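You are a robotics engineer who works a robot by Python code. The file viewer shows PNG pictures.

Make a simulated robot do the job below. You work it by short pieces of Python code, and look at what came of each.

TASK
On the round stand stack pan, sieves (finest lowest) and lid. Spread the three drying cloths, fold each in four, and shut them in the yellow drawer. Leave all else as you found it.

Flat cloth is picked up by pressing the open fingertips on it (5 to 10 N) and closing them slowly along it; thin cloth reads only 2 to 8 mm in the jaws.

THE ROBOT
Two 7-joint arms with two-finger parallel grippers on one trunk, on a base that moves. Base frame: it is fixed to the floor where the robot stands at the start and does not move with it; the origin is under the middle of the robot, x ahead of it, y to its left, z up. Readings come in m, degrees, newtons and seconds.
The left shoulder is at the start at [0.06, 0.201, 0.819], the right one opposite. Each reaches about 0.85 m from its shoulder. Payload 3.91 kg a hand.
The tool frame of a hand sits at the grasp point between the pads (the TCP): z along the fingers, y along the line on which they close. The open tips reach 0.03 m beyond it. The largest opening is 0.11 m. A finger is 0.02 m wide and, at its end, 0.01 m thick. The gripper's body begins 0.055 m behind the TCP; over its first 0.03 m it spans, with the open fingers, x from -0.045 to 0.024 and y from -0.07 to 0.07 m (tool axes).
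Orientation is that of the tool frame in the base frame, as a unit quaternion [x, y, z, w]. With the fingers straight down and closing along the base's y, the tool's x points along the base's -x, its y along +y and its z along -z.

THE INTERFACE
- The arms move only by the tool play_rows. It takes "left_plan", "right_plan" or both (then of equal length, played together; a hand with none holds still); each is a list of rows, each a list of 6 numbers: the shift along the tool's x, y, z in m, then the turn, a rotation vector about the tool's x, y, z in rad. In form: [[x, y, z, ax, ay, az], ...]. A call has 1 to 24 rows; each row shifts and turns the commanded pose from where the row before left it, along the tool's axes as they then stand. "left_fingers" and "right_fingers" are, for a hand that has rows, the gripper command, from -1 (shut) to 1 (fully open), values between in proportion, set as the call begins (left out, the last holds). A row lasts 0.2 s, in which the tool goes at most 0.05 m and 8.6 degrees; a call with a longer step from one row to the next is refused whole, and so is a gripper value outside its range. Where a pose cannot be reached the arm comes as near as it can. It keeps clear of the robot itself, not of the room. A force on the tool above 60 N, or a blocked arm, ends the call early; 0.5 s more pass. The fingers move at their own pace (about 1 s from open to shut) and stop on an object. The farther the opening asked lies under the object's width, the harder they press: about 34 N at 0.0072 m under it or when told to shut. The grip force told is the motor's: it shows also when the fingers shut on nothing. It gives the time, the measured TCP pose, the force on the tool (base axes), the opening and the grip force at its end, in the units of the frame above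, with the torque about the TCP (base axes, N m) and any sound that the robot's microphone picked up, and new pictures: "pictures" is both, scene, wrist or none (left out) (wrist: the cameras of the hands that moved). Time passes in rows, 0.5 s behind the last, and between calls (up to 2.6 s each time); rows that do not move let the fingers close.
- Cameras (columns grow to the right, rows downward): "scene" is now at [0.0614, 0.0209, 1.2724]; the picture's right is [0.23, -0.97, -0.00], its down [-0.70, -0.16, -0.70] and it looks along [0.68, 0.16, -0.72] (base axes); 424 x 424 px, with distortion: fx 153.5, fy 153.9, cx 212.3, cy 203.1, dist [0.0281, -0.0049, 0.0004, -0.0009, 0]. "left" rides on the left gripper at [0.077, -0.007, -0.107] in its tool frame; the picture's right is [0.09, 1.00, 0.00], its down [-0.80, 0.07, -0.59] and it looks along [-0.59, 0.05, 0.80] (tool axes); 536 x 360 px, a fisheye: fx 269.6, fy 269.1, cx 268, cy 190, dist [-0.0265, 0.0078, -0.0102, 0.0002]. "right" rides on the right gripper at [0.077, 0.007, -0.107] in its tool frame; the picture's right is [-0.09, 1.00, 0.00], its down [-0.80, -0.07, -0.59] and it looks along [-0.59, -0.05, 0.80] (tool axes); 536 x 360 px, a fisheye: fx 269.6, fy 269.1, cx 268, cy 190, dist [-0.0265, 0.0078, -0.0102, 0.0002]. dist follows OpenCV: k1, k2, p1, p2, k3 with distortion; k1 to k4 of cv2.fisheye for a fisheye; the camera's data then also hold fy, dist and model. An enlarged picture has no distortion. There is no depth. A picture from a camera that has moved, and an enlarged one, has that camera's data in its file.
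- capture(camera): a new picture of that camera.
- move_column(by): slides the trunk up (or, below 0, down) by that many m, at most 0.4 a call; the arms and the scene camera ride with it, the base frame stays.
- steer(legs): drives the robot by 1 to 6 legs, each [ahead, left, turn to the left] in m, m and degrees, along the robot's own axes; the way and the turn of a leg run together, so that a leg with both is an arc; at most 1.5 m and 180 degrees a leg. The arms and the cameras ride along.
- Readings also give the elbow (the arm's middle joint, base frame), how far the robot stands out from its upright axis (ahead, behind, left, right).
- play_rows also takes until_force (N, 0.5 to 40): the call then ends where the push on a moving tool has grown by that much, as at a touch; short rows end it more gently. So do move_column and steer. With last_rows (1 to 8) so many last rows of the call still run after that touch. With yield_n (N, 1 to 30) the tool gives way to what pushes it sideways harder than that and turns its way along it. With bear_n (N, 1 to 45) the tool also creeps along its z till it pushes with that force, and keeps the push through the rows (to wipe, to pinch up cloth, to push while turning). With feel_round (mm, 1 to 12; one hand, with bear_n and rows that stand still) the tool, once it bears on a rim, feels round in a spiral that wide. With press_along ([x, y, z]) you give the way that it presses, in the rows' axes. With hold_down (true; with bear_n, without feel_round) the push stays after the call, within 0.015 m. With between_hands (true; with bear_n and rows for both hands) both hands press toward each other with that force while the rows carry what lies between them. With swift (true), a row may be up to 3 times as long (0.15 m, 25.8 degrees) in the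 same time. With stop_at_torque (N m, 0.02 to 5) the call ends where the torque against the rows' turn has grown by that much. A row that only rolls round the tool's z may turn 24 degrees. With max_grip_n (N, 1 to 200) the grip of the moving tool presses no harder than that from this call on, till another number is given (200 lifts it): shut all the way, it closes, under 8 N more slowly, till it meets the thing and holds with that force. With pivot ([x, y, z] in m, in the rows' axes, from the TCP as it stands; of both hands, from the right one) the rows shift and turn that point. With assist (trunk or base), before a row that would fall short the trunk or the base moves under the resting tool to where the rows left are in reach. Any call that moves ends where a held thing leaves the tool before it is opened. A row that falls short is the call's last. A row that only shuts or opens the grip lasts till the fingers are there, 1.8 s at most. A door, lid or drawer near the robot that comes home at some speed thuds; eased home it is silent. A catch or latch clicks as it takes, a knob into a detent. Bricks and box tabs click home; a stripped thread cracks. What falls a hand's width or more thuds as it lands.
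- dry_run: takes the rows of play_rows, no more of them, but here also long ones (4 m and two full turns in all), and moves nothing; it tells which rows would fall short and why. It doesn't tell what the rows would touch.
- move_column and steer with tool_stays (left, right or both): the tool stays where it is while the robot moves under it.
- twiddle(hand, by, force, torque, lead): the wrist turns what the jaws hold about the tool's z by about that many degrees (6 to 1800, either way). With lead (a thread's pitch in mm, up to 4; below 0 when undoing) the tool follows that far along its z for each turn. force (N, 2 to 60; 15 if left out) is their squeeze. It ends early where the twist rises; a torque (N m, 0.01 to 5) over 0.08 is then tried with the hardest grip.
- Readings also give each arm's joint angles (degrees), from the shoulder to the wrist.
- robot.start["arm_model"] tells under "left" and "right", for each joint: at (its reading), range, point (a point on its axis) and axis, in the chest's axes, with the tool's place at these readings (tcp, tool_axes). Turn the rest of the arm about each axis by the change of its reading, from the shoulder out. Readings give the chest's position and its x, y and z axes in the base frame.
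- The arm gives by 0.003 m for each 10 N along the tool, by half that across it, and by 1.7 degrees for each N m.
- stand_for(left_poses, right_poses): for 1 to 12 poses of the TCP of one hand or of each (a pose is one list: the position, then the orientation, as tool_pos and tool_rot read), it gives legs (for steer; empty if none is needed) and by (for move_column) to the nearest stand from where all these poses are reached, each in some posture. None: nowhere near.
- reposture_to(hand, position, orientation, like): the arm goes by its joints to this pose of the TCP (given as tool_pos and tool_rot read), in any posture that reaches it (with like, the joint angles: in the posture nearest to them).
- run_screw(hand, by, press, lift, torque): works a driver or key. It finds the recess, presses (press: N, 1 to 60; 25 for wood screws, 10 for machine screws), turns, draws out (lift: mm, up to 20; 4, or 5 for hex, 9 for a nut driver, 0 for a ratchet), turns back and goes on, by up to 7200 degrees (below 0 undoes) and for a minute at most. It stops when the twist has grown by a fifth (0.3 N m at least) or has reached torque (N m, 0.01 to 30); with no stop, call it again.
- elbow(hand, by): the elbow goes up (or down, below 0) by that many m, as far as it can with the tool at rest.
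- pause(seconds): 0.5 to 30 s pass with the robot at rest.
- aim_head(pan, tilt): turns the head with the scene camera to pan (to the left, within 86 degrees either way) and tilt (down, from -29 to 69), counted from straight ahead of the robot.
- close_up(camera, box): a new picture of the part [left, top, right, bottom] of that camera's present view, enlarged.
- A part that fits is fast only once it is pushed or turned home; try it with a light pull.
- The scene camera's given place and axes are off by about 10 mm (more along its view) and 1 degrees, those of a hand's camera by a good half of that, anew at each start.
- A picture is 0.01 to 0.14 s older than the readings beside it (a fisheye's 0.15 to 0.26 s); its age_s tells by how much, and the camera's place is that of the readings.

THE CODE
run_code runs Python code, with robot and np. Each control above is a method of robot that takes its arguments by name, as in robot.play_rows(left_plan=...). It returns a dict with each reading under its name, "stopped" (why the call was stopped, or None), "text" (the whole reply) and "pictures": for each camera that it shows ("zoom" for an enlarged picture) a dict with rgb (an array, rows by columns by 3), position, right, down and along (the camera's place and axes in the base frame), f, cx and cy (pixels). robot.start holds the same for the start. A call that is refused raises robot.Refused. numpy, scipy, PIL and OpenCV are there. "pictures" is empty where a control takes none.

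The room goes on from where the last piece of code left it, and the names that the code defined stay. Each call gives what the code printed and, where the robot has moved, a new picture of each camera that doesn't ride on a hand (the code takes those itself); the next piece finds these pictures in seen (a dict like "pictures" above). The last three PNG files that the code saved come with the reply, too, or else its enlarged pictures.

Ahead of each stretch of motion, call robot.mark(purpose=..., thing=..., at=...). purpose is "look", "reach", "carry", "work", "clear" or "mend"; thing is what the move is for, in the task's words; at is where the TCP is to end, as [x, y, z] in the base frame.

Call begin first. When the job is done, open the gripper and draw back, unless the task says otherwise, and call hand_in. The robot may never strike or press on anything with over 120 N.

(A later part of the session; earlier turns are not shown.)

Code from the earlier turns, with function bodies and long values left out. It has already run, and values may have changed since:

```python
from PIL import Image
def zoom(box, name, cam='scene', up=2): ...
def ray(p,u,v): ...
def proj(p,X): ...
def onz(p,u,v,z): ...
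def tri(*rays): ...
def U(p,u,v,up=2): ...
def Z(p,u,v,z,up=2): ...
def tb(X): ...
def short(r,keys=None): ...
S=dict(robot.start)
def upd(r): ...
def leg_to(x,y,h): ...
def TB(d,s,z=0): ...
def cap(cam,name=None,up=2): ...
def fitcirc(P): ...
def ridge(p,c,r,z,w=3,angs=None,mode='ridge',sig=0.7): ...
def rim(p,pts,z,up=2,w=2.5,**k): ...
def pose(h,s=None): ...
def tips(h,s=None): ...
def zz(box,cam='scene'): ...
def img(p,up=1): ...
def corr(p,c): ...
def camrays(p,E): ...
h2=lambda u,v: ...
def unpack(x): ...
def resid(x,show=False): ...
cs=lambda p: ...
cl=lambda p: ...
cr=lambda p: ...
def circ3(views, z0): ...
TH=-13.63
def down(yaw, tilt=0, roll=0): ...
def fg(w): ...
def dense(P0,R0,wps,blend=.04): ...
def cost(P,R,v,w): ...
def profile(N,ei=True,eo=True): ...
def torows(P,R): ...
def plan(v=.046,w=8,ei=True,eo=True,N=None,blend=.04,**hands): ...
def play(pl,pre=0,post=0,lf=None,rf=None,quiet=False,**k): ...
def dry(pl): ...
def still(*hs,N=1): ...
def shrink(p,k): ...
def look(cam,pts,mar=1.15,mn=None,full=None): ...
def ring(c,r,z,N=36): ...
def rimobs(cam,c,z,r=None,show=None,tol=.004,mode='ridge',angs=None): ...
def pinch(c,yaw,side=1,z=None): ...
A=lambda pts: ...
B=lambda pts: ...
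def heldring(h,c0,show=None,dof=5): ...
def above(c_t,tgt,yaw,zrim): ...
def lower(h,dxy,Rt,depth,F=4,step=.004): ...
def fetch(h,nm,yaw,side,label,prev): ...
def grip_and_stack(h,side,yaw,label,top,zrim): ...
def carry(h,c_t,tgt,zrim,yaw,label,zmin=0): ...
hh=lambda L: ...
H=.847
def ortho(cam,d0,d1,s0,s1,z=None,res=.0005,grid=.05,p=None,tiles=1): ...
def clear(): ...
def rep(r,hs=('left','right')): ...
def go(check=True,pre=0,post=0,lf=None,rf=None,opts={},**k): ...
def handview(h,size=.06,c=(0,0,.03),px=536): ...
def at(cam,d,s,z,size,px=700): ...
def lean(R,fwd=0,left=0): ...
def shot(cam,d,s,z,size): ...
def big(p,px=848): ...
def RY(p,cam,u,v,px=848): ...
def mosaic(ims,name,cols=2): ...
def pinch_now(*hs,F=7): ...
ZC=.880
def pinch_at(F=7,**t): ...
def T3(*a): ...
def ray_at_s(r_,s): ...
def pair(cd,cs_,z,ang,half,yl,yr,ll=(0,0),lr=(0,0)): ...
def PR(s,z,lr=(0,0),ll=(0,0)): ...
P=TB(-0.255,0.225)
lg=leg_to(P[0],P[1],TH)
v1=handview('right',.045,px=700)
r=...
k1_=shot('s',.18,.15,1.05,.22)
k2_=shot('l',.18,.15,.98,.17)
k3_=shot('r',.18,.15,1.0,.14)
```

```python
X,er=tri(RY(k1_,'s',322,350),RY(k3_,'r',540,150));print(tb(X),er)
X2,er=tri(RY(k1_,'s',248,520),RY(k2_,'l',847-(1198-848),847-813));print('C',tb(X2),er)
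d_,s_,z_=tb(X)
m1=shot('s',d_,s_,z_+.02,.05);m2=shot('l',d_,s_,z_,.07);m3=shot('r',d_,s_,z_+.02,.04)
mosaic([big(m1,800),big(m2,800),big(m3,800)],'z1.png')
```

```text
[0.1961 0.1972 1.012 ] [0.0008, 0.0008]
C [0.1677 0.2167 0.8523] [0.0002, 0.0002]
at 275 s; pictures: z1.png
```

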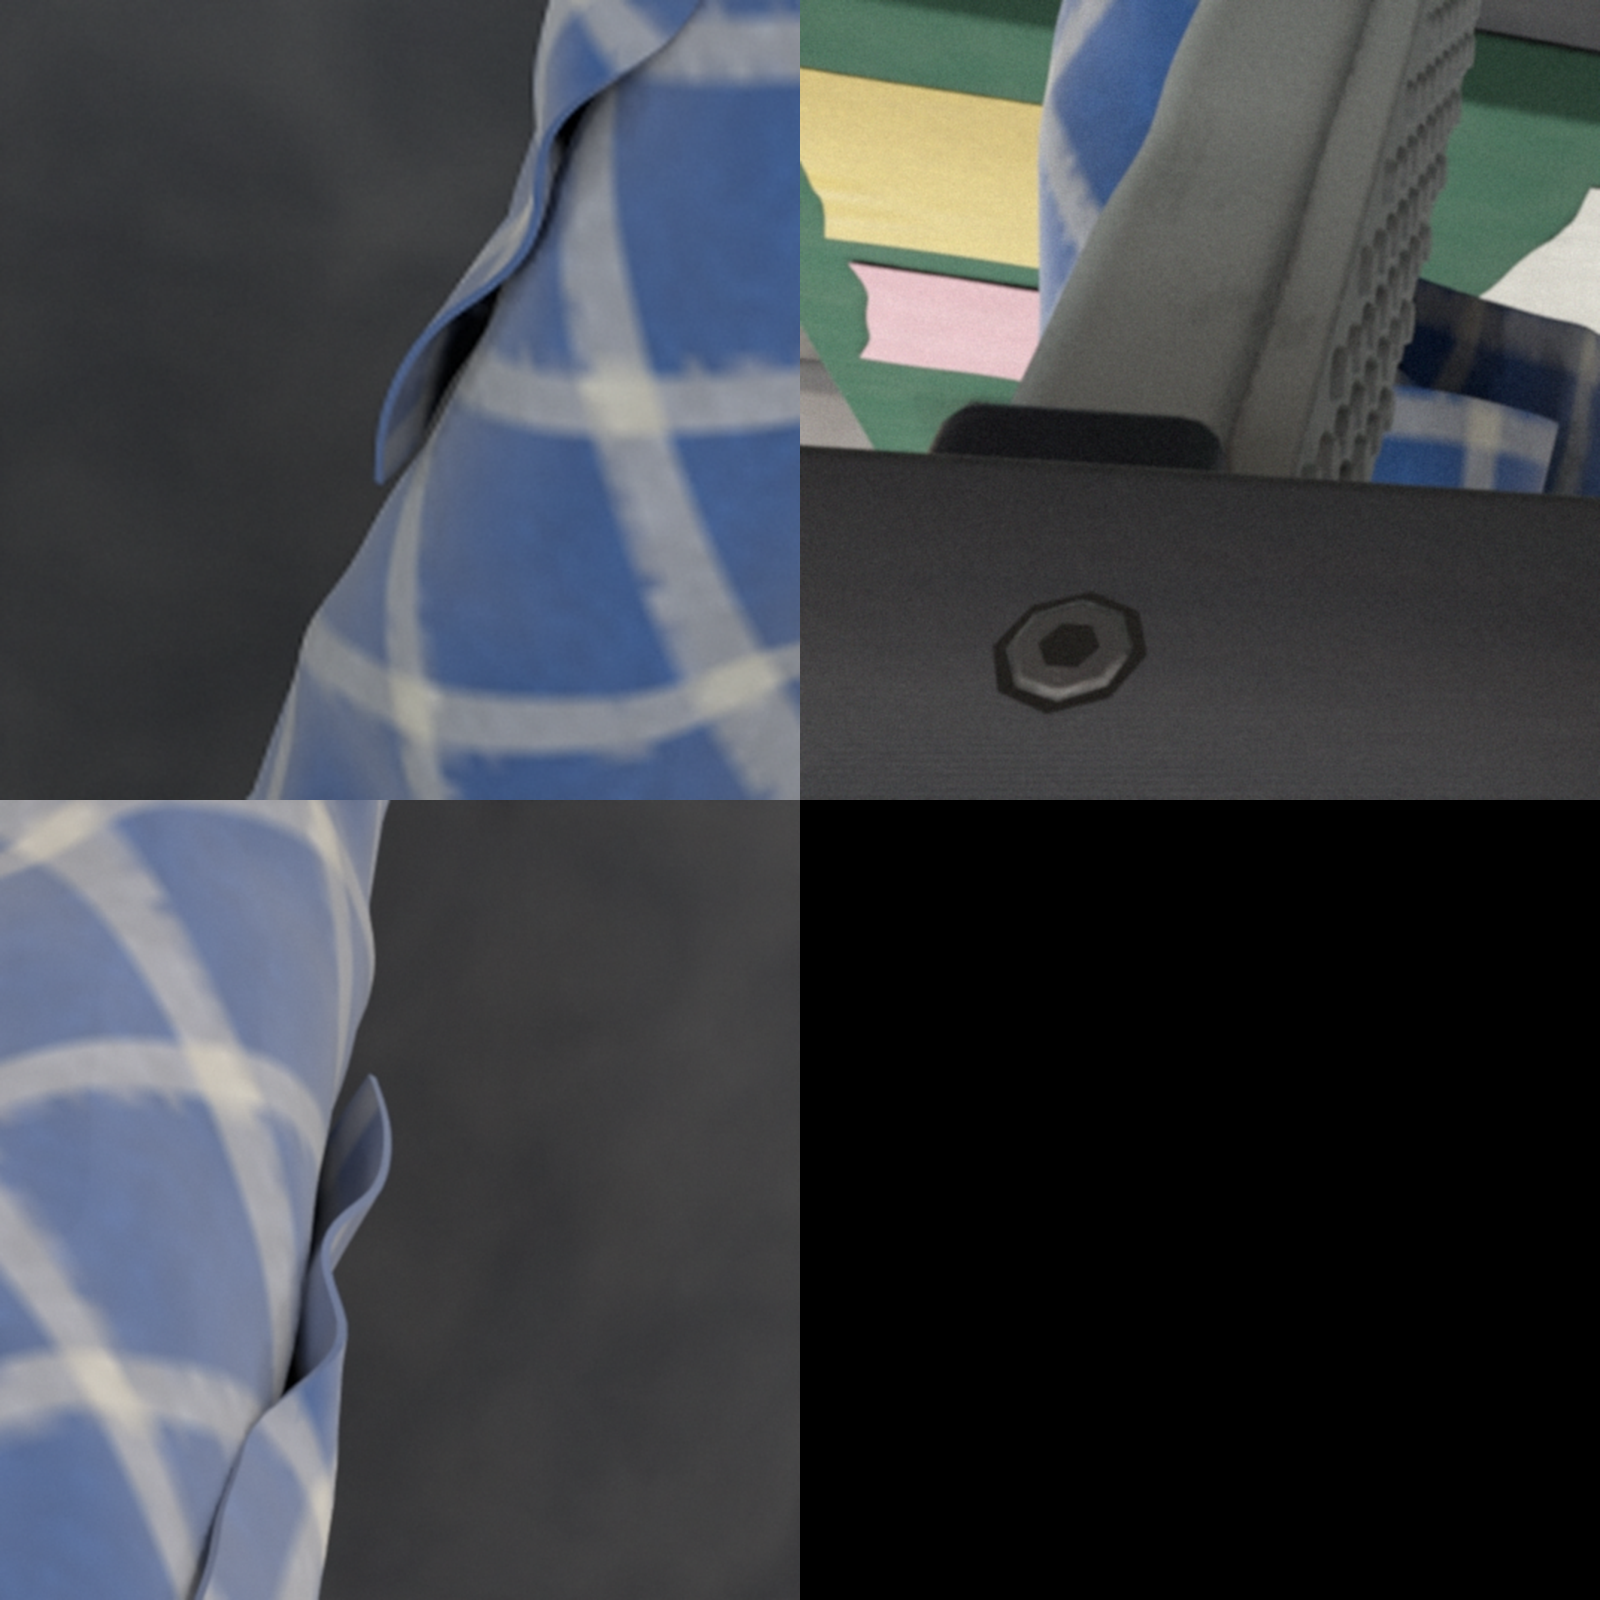

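```python
robot.mark(purpose='reach',thing='blue drying cloth',at=TB(.17,.19,ZC).tolist())
r=go(v=.025,w=6,right=[(TB(.178,.08,1.285),lean(down(10),18)),(TB(.185,.01,1.20),lean(down(10),8))],left=[(TB(.185,.27,.97),down(-80,10))],post=1)
mosaic([ortho('s',.05,.33,.02,.32,tiles=2,res=.0004),ortho('l',.05,.33,.02,.32,tiles=2,res=.0004)],'z1.png')
m1=shot('s',.2,-.1,.86,.2);big(m1).save('z2.png')
```

```text
t 278.4 stopped: None
   right tb [0.1861 0.0097 1.2003] gap 0.003 F [-0.1, 0.0, -0.6] T [0.01, -0.01, 0.01] j [-16.3, 8.1, -0.9, 84.1, -21.4, 85.3, 5.3]
   left tb [0.185  0.269  0.9706] gap 0.0443 F [0.2, 0.5, 0.6] T [-0.06, 0.05, 0.0] j [-2.1, 36.6, 28.1, 103.2, -34.1, 51.8, -31.4]
   left elbow [0.008  0.5192 1.326 ] axis-to-stack 0.488
at 279 s; pictures: scene, z1.png, z2.png
```

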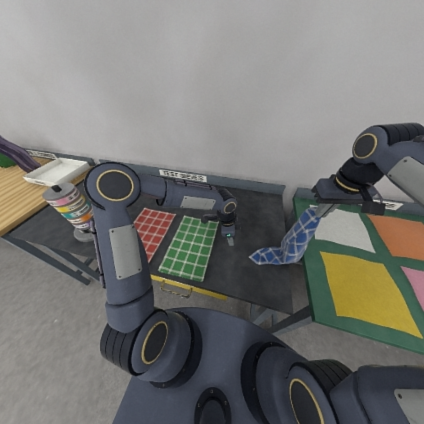

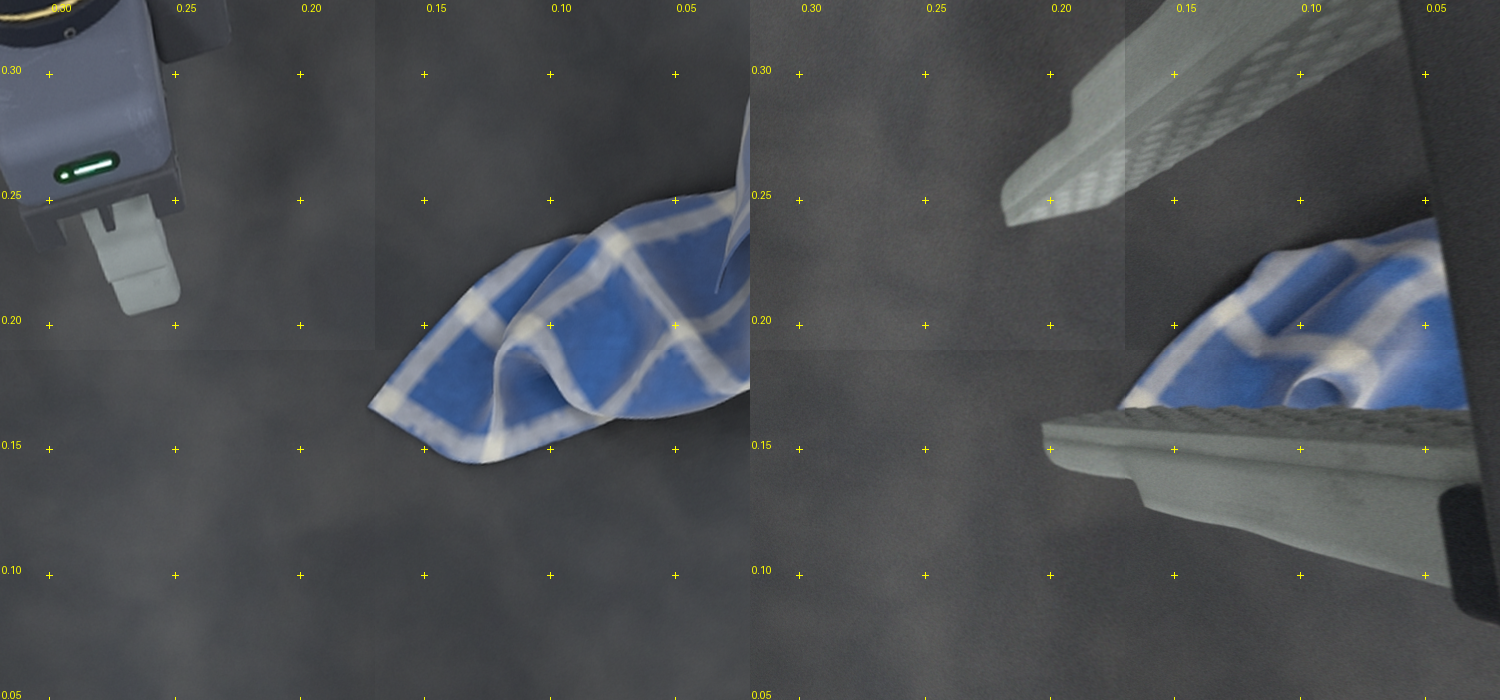

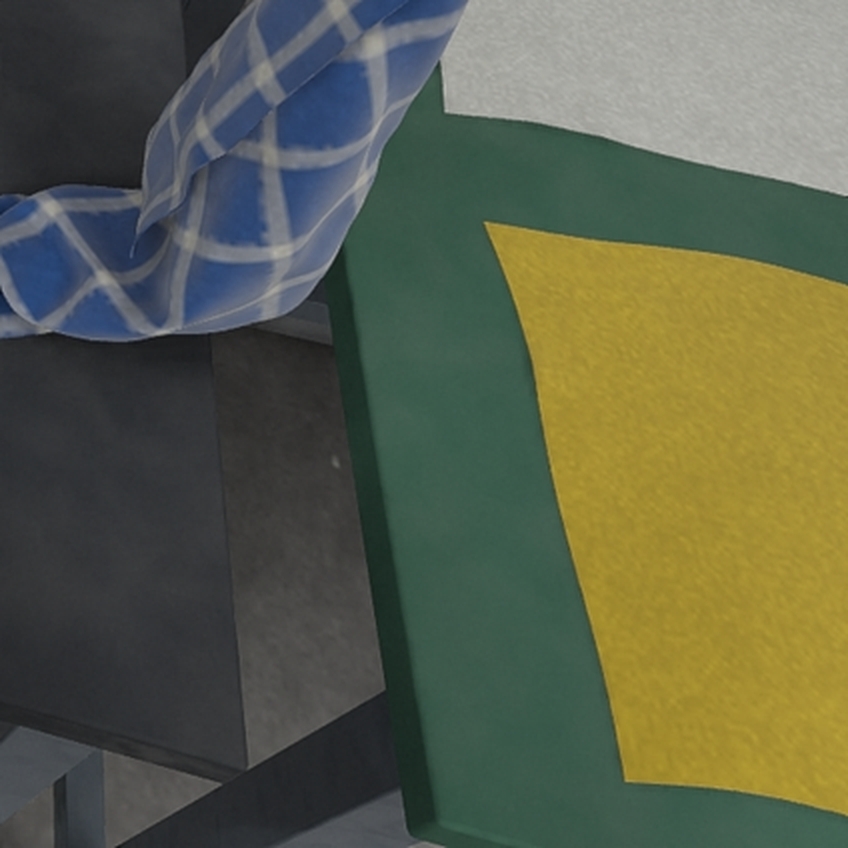

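```python
print(rep(S) if False else '')
```

```text
at 279 s; pictures: none, as the robot has not moved
```

```python
for h in('left','right'):print(h,tb(pose(h)[0]),S[h+'_gripper_opening'] if h+'_gripper_opening' in S else [k for k in S if h in k])
a=img(robot.capture(camera='scene')['pictures']['scene']).resize((848,848),Image.LANCZOS)
b=big(shot('s',.17,.08,.98,.22),848)
mosaic([a,b],'a.png')
l=img(robot.capture(camera='left')['pictures']['left']).resize((900,604),Image.LANCZOS);r=img(robot.capture(camera='right')['pictures']['right']).resize((900,604),Image.LANCZOS)
mosaic([l,r],'b.png')
mosaic([ortho('s',.05,.33,-.02,.36,res=.00045),ortho('l',.05,.33,-.02,.36,res=.00045)],'c.png')
```

```text
left [0.185  0.269  0.9706] ['left_tool_pos', 'left_tool_rot', 'left_wrist_force', 'left_ft_torque', 'left_finger_gap', 'left_gripper_force', 'left_joint angles', 'left_elbow', 'trunk travel left (down, up)', "left joints allow a turn about the tool's z of", 'left_mean force', 'stopped in row 6 (left hand)', 'stopped in row 7 (left hand)']
right [0.1861 0.0097 1.2003] ['right_tool_pos', 'right_tool_rot', 'right_wrist_force', 'right_ft_torque', 'right_finger_gap', 'right_gripper_force', 'right_joint angles', 'right_elbow', 'right_mean force', "right joints allow a turn about the tool's z of", 'stopped in row 7 (right hand)']
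at 279 s; pictures: a.png, b.png, c.png
```

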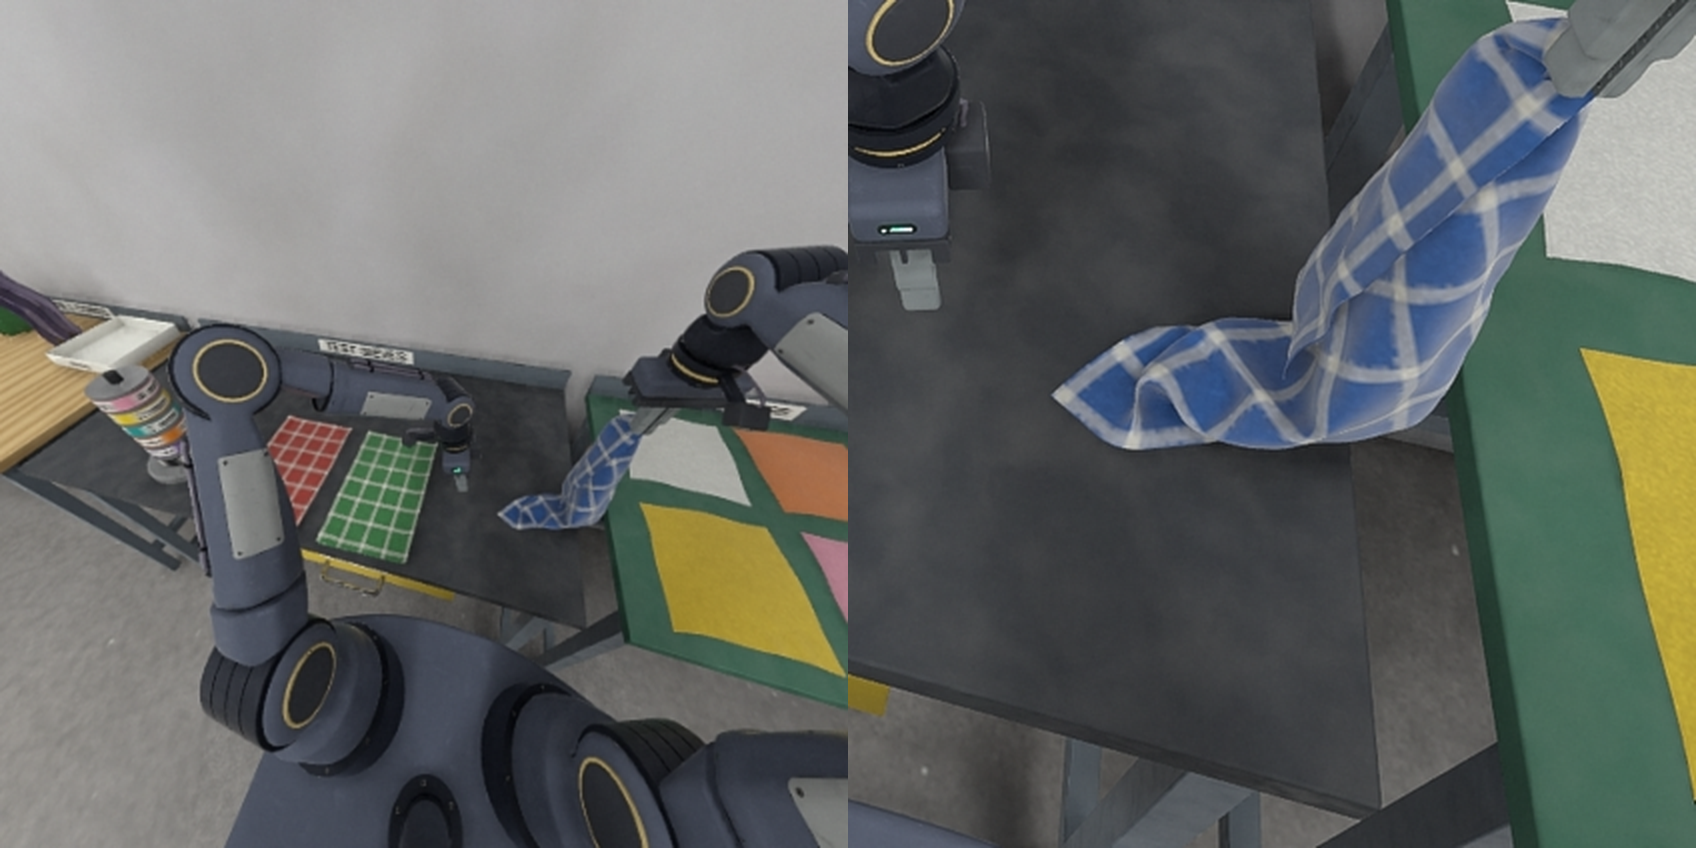

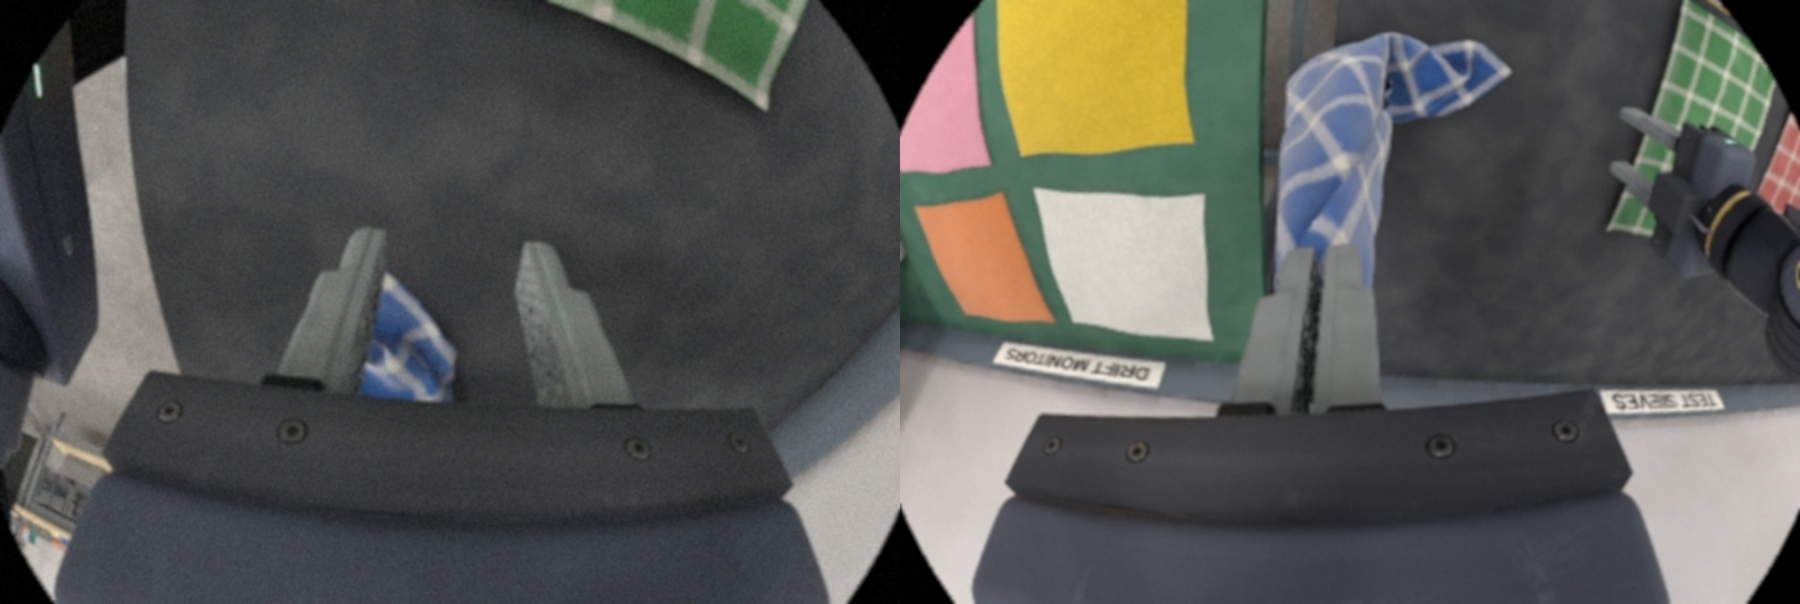

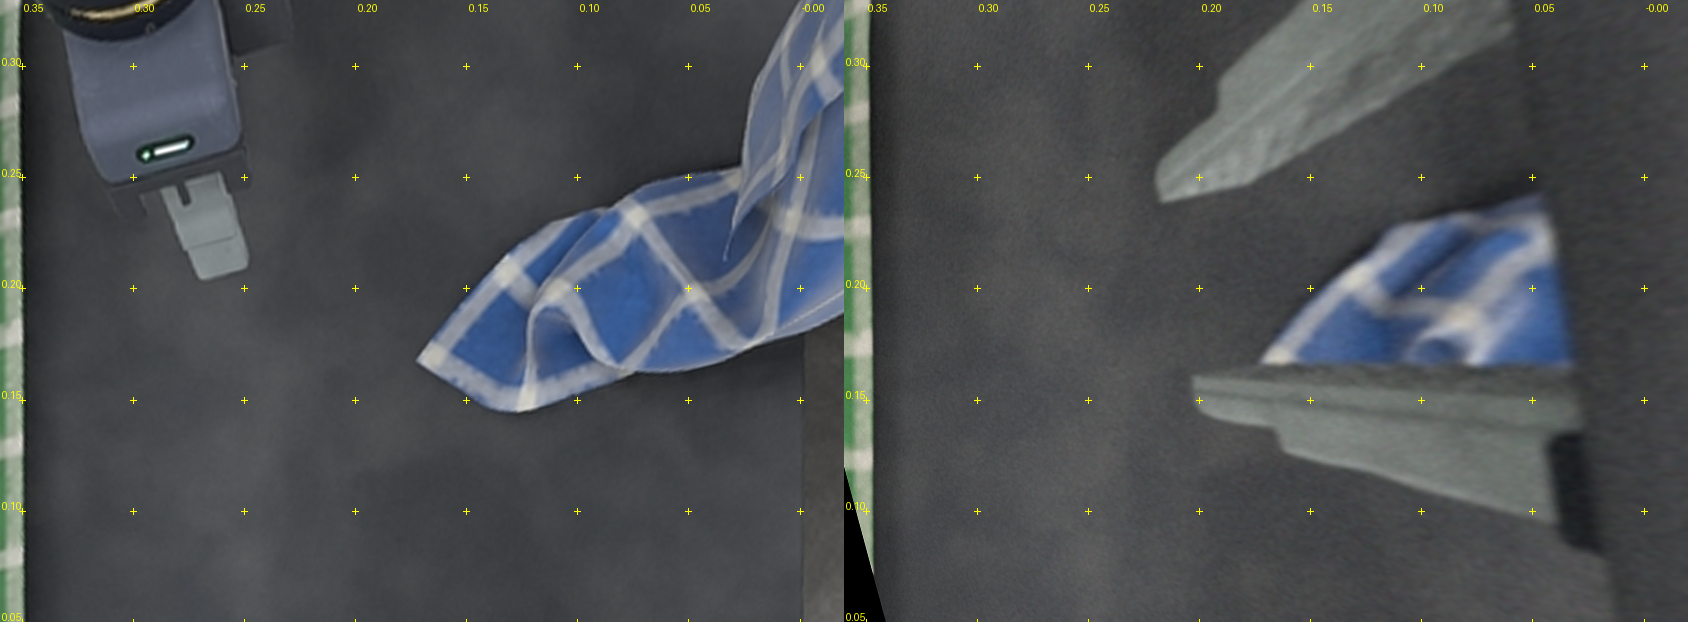

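```python
a=ortho('s',.12,.25,.07,.2,res=.00016,grid=.01*2);b=ortho('r',.12,.25,.07,.2,res=.00016,grid=.02)
mosaic([a,b],'a.png')
print(S["left joints allow a turn about the tool's z of"],S["right joints allow a turn about the tool's z of"],S['left_joint angles'],S['right_joint angles'])
```

```text
[160.0, -280.0] [170.0, -180.0] [-2.1, 36.6, 28.1, 103.2, -34.1, 51.8, -31.4] [-16.3, 8.1, -0.9, 84.1, -21.4, 85.3, 5.3]
at 279 s; pictures: a.png
```

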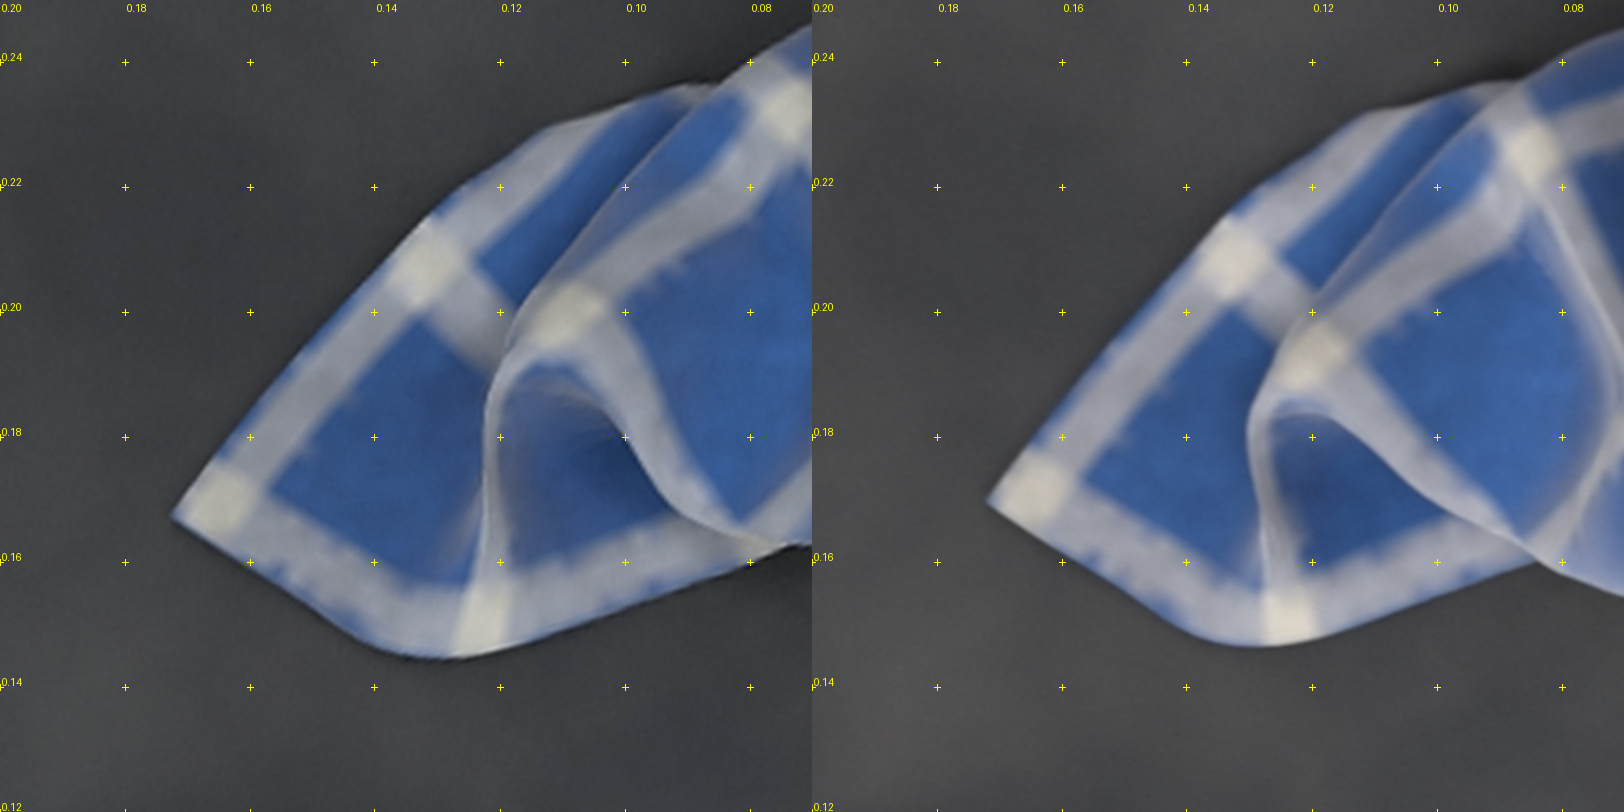

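```python
robot.mark(purpose='reach',thing='blue drying cloth',at=list(map(float,TB(.1847,.1475,ZC))))
Pr,Rr=pose('right')
tip=Pr+Rr.apply([0,0,.025]);Rr2=lean(down(10),8,20);Pr2=tip-Rr2.apply([0,0,.025])
go(left=[(TB(.1875,.151,ZC+.04),down(-131)),(TB(.1865,.1495,ZC+.012),down(-131))],right=[(Pr2,Rr2)],blend=.03,post=1)
a=ortho('s',.12,.25,.07,.2,res=.00022,grid=.02);b=ortho('l',.12,.25,.07,.2,res=.00022,grid=.02);c=ortho('r',.12,.25,.07,.2,res=.00022,grid=.02)
mosaic([a,b,c],'a.png',3)
```

```text
t 281.8 stopped: None
   left tb [0.1866 0.1497 0.8923] gap 0.0443 F [0.1, 0.3, 0.2] T [-0.05, 0.02, 0.01] j [-16.4, 61.7, 30.5, 87.1, -50.8, 61.2, -60.6]
   right tb [0.1859 0.0004 1.1988] gap 0.003 F [0.2, 0.2, -0.4] T [-0.02, 0.02, 0.0] j [-7.2, 5.9, -4.5, 84.0, -0.3, 82.0, -7.2]
   left elbow [0.0923 0.409  1.248 ] axis-to-stack 0.547
at 282 s; pictures: scene, a.png
```

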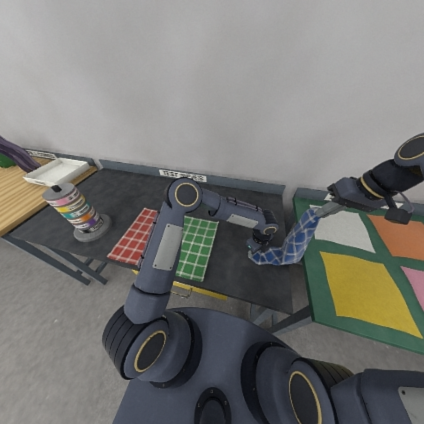

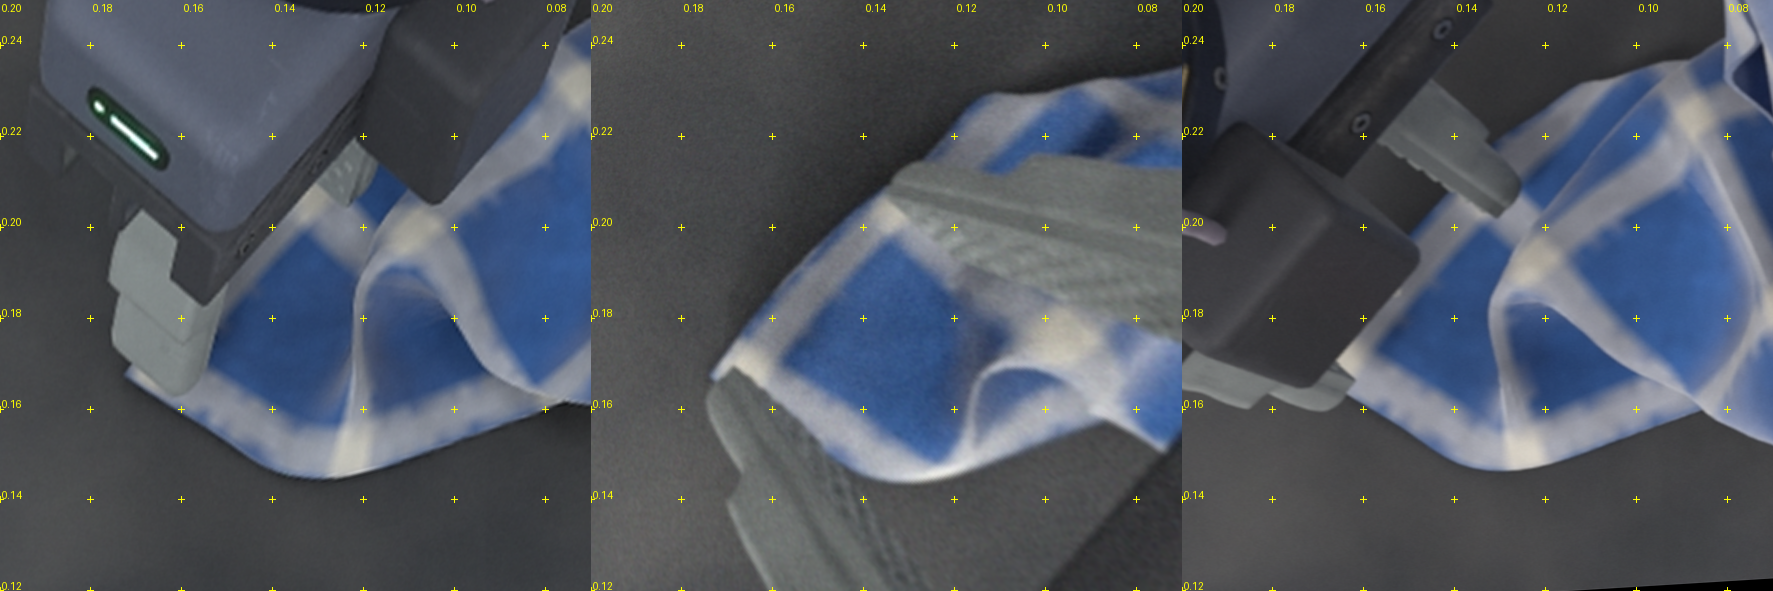

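```python
pinch_at(F=7,left=(.1857,.1455))
mosaic([big(shot('s',.186,.146,.86,.06),700),handview('left',px=700)],'a.png')
```

```text
touch z [0.8847] [[0.3, 0.4, 0.4]] None
t 284.1 stopped: None
   left tb [0.1855 0.1459 0.8812] gap 0.0 F [-0.5, 0.1, 2.7] T [-0.03, 0.02, 0.01] j [-16.9, 63.2, 29.8, 86.7, -51.4, 60.3, -60.1]
   left elbow [0.0959 0.4026 1.242 ] axis-to-stack 0.551
at 284 s; pictures: scene, a.png
```

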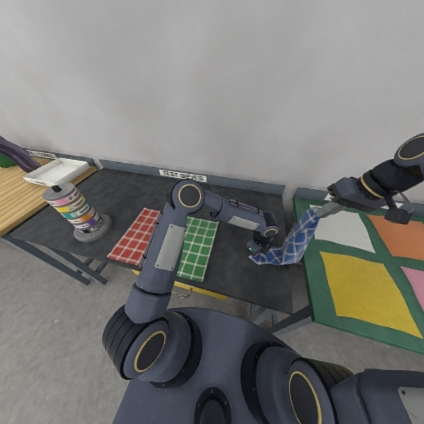

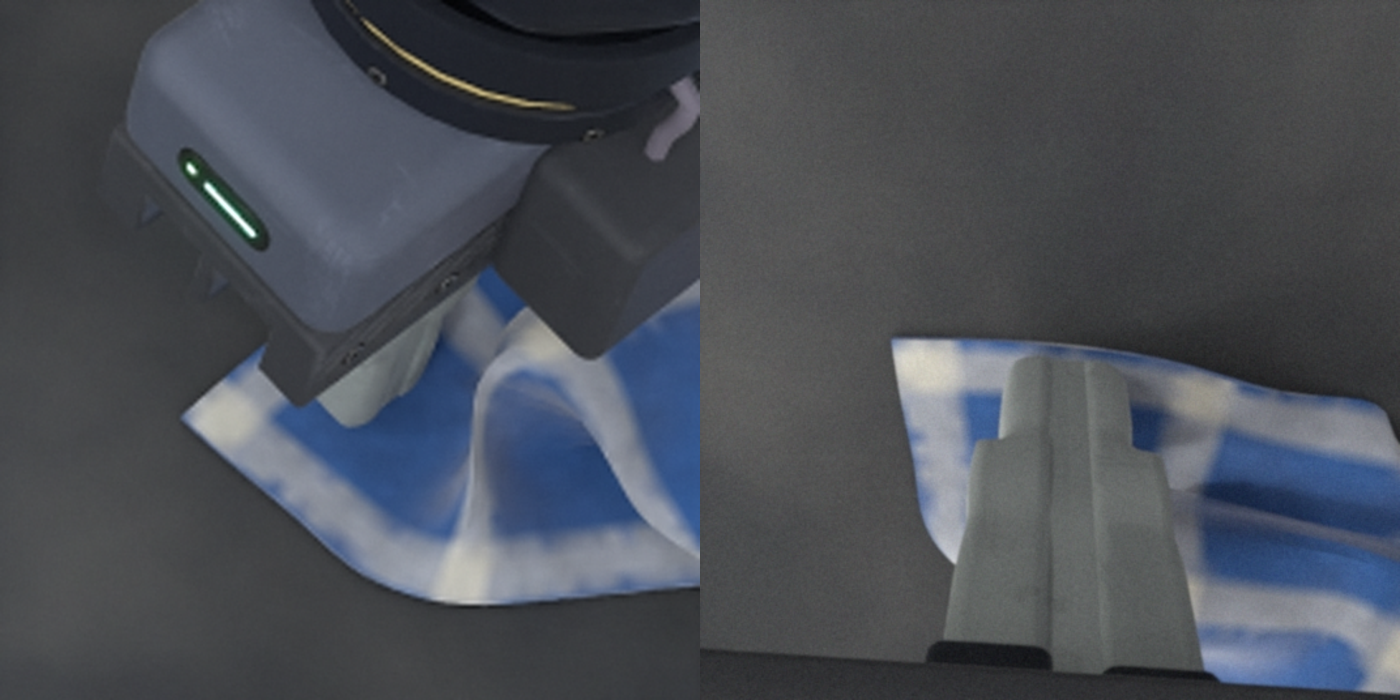

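```python
robot.mark(purpose='mend',thing='blue drying cloth',at=list(map(float,TB(.1857,.1455,ZC))))
go(left=[(TB(.1857,.1455,ZC+.008),down(-131))],check=False)
play(still('left',N=1),lf=.044)
a=ortho('l',.12,.25,.07,.2,res=.00022,grid=.02);c=ortho('r',.12,.25,.07,.2,res=.00022,grid=.02)
mosaic([a,c],'a.png',2)
def pinch_at(F=7,**t):
    pl={}
    for h,(d,s) in t.items():
        P,R=pose(h);dv=TB(d,s,P[2])-P;pl[h+'_plan']=[[*map(float,R.inv().apply(dv)),0.,0.,0.]]+[[0.]*6]*3
    for k in range(3):
        r=play(pl,bear_n=F,quiet=True);print('touch z',[round(S[h+'_tool_pos'][2],4) for h in t],[S[h+'_wrist_force'] for h in t],r['stopped'])
        if all(S[h+'_wrist_force'][2]>F*.5 for h in t):break
        pl=still(*t,N=2)
    return play(still(*t,N=2),bear_n=F,**{h[0]+'f':0 for h in t})
```

```text
t 284.7 stopped: None
   left tb [0.1856 0.145  0.8868] gap 0.0 F [-0.1, 0.2, 0.7] T [-0.02, 0.01, 0.0] j [-17.1, 62.7, 30.1, 86.5, -50.9, 61.0, -60.2]
   left elbow [0.0947 0.4034 1.244 ] axis-to-stack 0.55
t 285.6 stopped: None
   left tb [0.1852 0.1453 0.8868] gap 0.044 F [0.1, -0.1, 0.5] T [0.02, 0.03, 0.0] j [-17.1, 62.4, 29.9, 87.0, -51.2, 60.4, -59.9]
   left elbow [0.0935 0.4041 1.246 ] axis-to-stack 0.55
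at 286 s; pictures: scene, a.png
```

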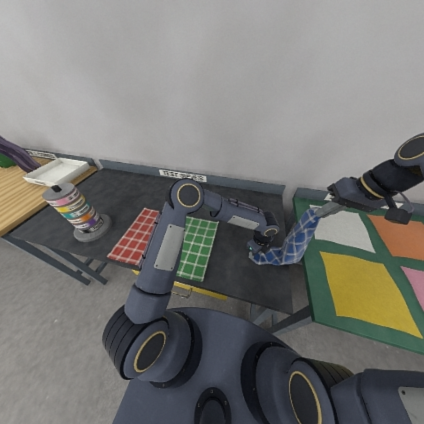

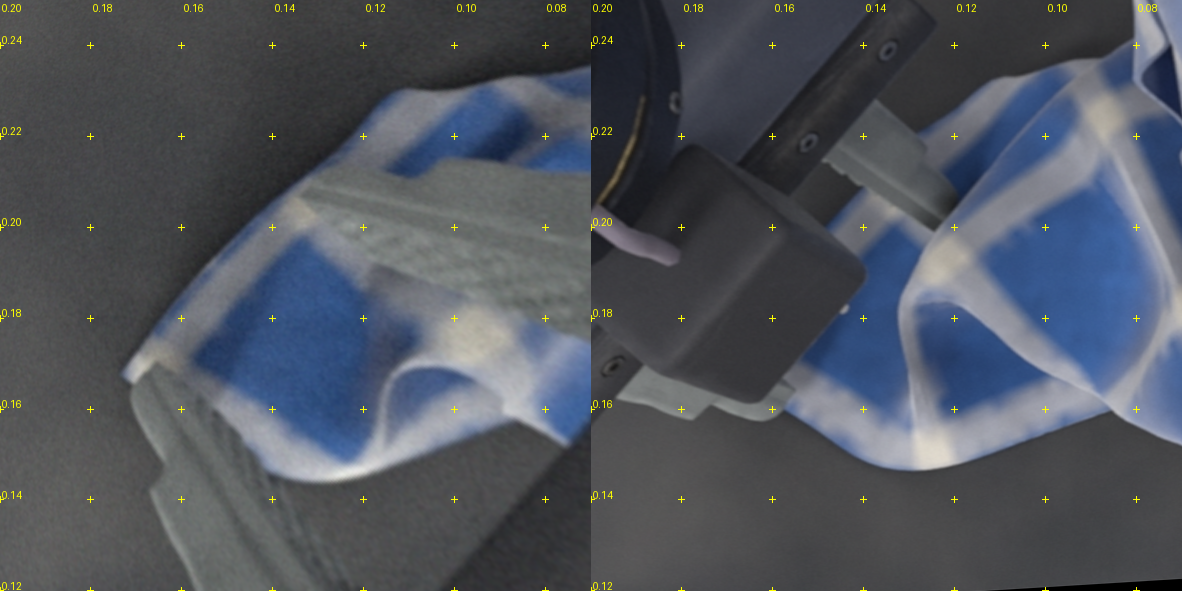

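```python
robot.mark(purpose='reach',thing='blue drying cloth',at=list(map(float,TB(.1857,.1455,ZC))))
pinch_at(F=7,left=(.1857,.1455))
mosaic([big(shot('s',.186,.146,.86,.06),700),handview('left',px=700)],'a.png')
```

```text
touch z [0.8809] [[0.8, 1.2, 9.5]] None
t 288.7 stopped: None
   left tb [0.1867 0.1442 0.8809] gap 0.0024 F [0.8, -1.2, 6.4] T [0.03, 0.05, 0.0] j [-17.0, 63.2, 29.6, 86.6, -51.4, 59.7, -60.1]
   left elbow [0.0959 0.4026 1.242 ] axis-to-stack 0.551
at 289 s; pictures: scene, a.png
```

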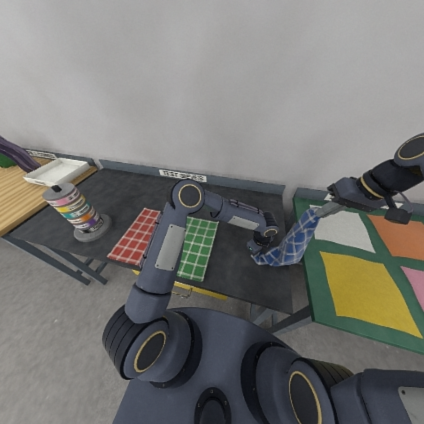

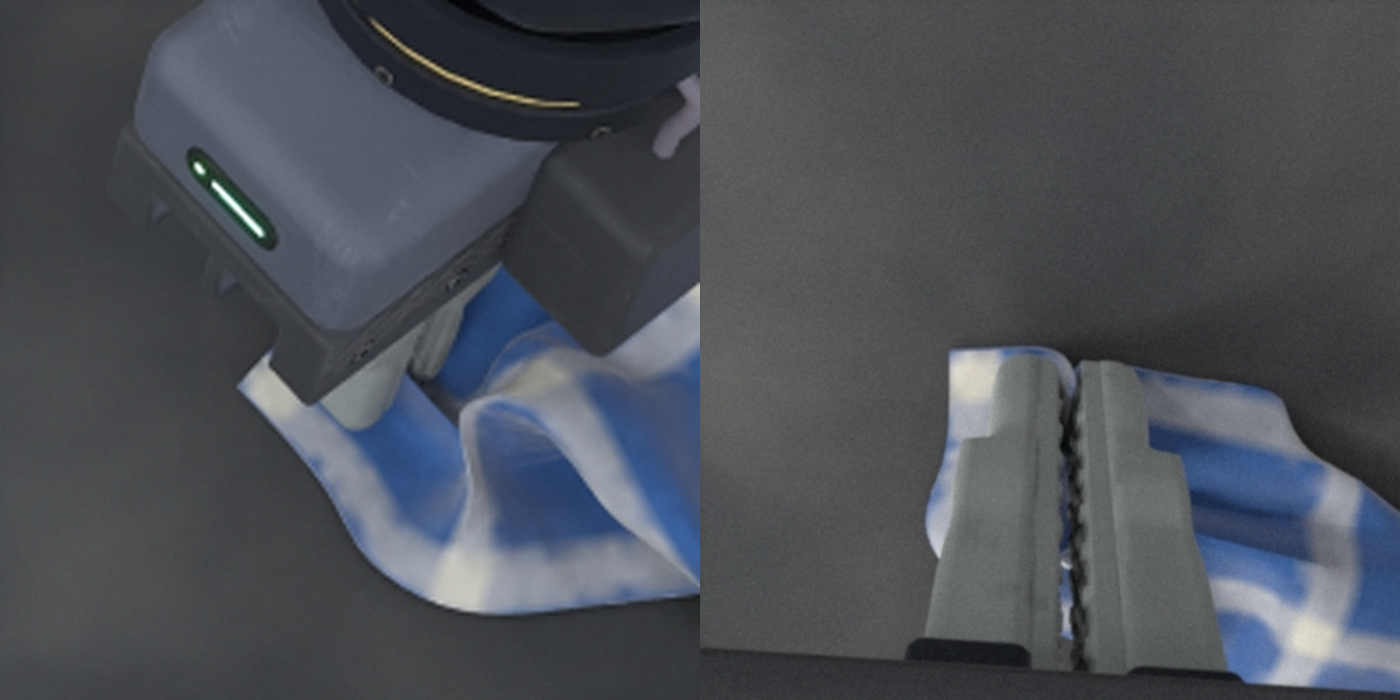

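```python
robot.mark(purpose='work',thing='spread the blue drying cloth',at=list(map(float,TB(.05,.37,1.2))))
RL=lean(down(-131),0,-20);RR=lean(down(10),8,20)
go(left=[(TB(.185,.15,.93),down(-131)),(TB(.12,.27,1.12),lean(down(-131),0,-12)),(TB(.05,.37,1.2),RL)],right=[(TB(.15,-.02,1.22),RR),(TB(.05,-.07,1.2),RR)],v=.04,post=2)
mosaic([big(shot('s',.05,.15,1.08,.26),848),big(robot.capture(camera='scene')['pictures']['scene'],848)],'a.png')
l=img(robot.capture(camera='left')['pictures']['left']).resize((900,604),Image.LANCZOS);r=img(robot.capture(camera='right')['pictures']['right']).resize((900,604),Image.LANCZOS)
mosaic([l,r],'b.png')
```

```text
t 292.5 stopped: None
   left tb [0.0479 0.369  1.1988] gap 0.0024 F [-0.1, -0.9, 0.6] T [0.01, 0.04, 0.0] j [28.3, -12.2, 43.1, 103.6, 7.9, 85.4, -117.4]
   right tb [ 0.0489 -0.0685  1.1992] gap 0.003 F [0.6, 1.1, -0.3] T [0.04, 0.04, 0.04] j [-2.2, -16.5, -10.6, 99.8, -1.6, 88.5, -17.7]
   left elbow [-0.2562  0.5138  1.391 ] axis-to-stack 0.574
at 293 s; pictures: scene, a.png, b.png
```

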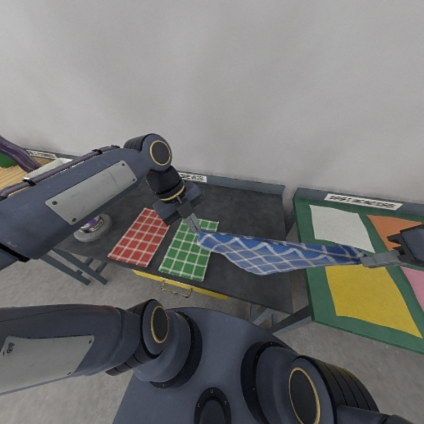

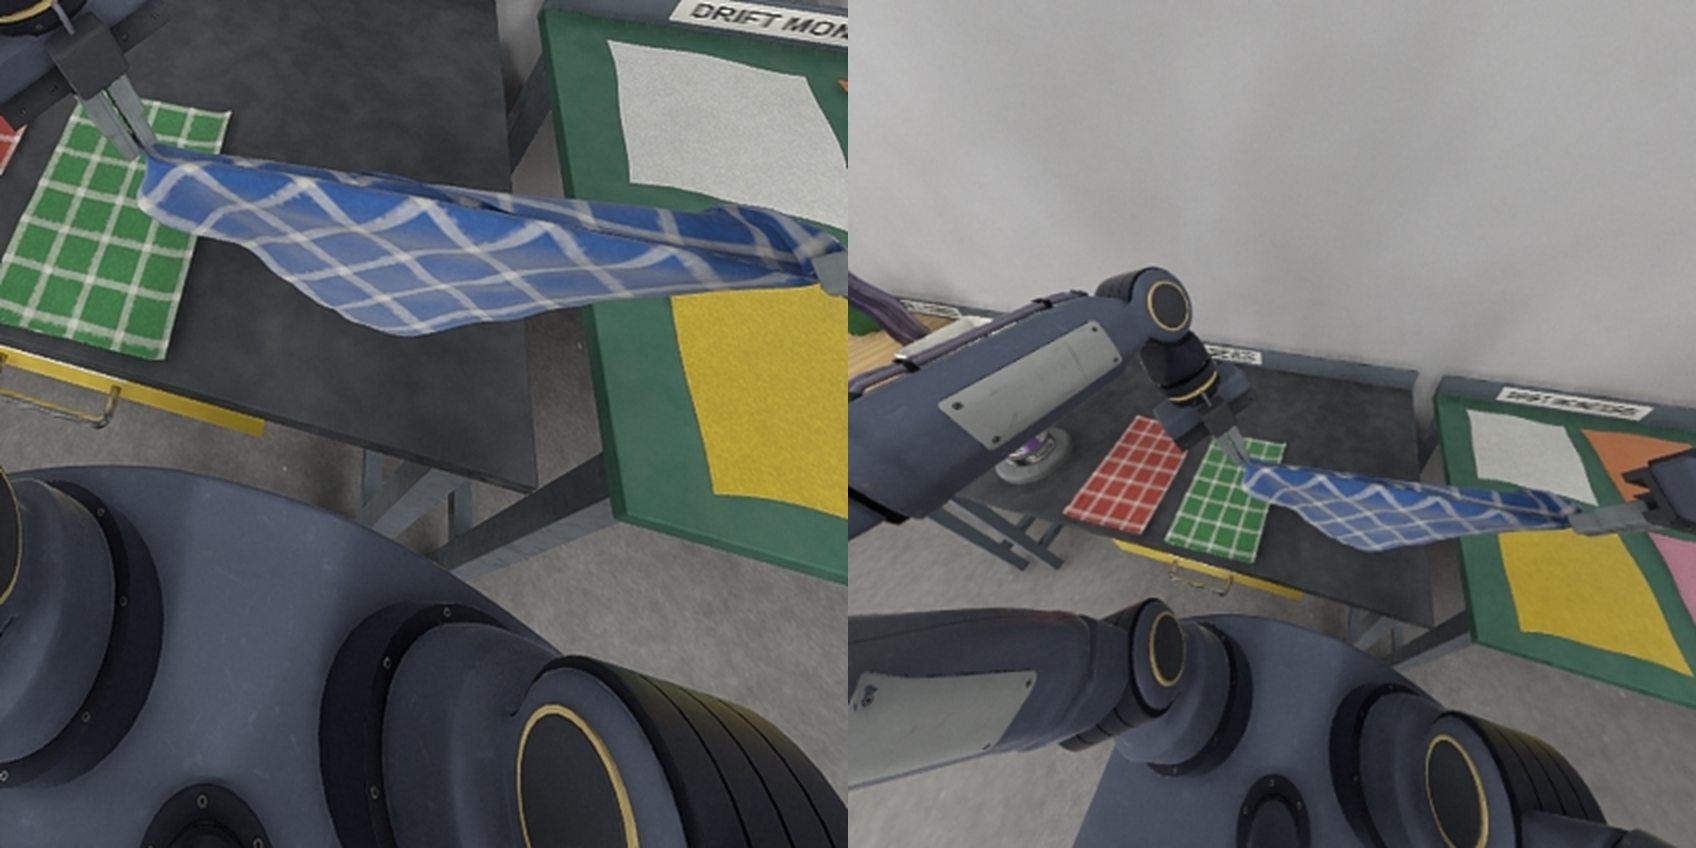

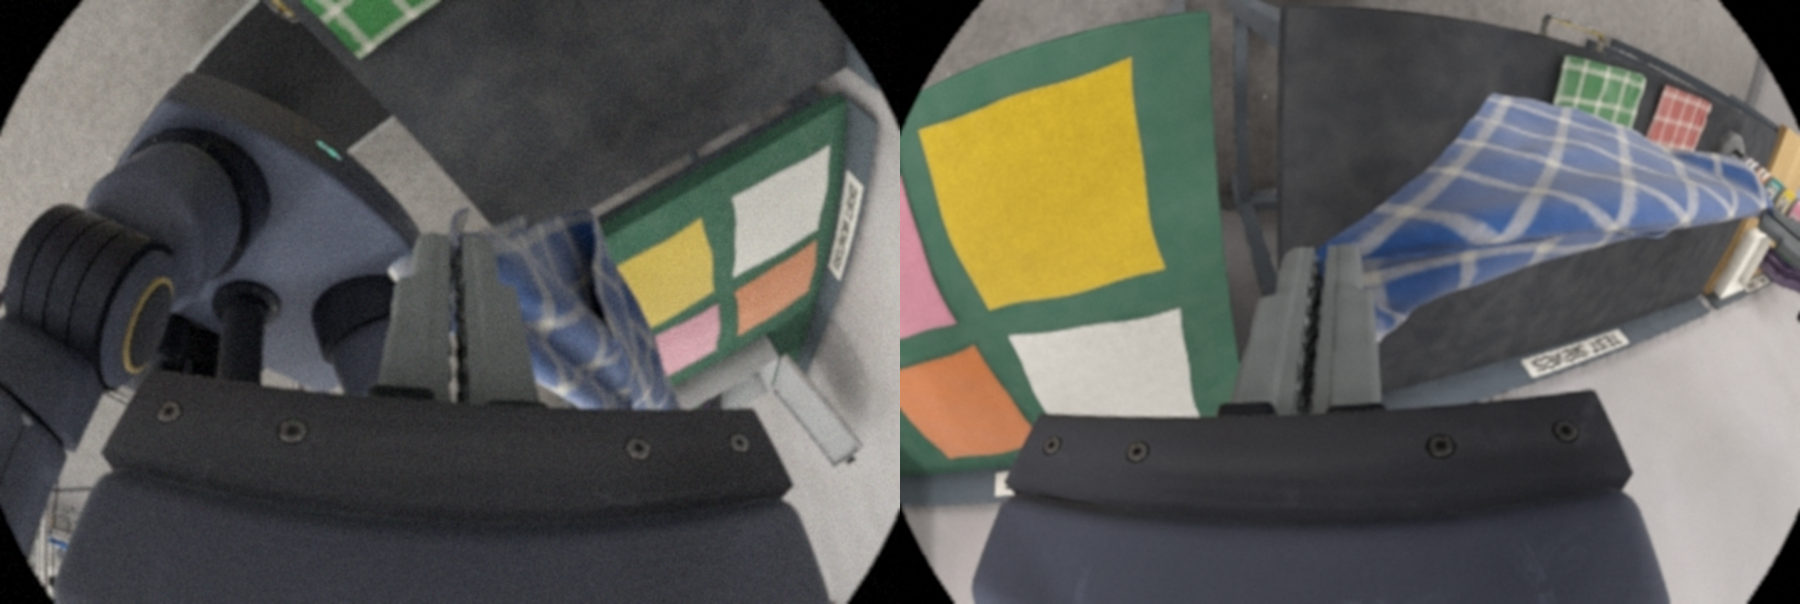

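```python
ps=shot('s',.05,.12,.98,.13);pr=shot('r',.05,.12,1.02,.17);pl_=shot('l',.05,.2,1.0,.16)
mosaic([big(ps,800),big(pr,800)],'a.png');mosaic([big(pl_,800),big(shot('s',.05,-.02,1.15,.08),800)],'b.png')
```

```text
at 293 s; pictures: a.png, b.png
```

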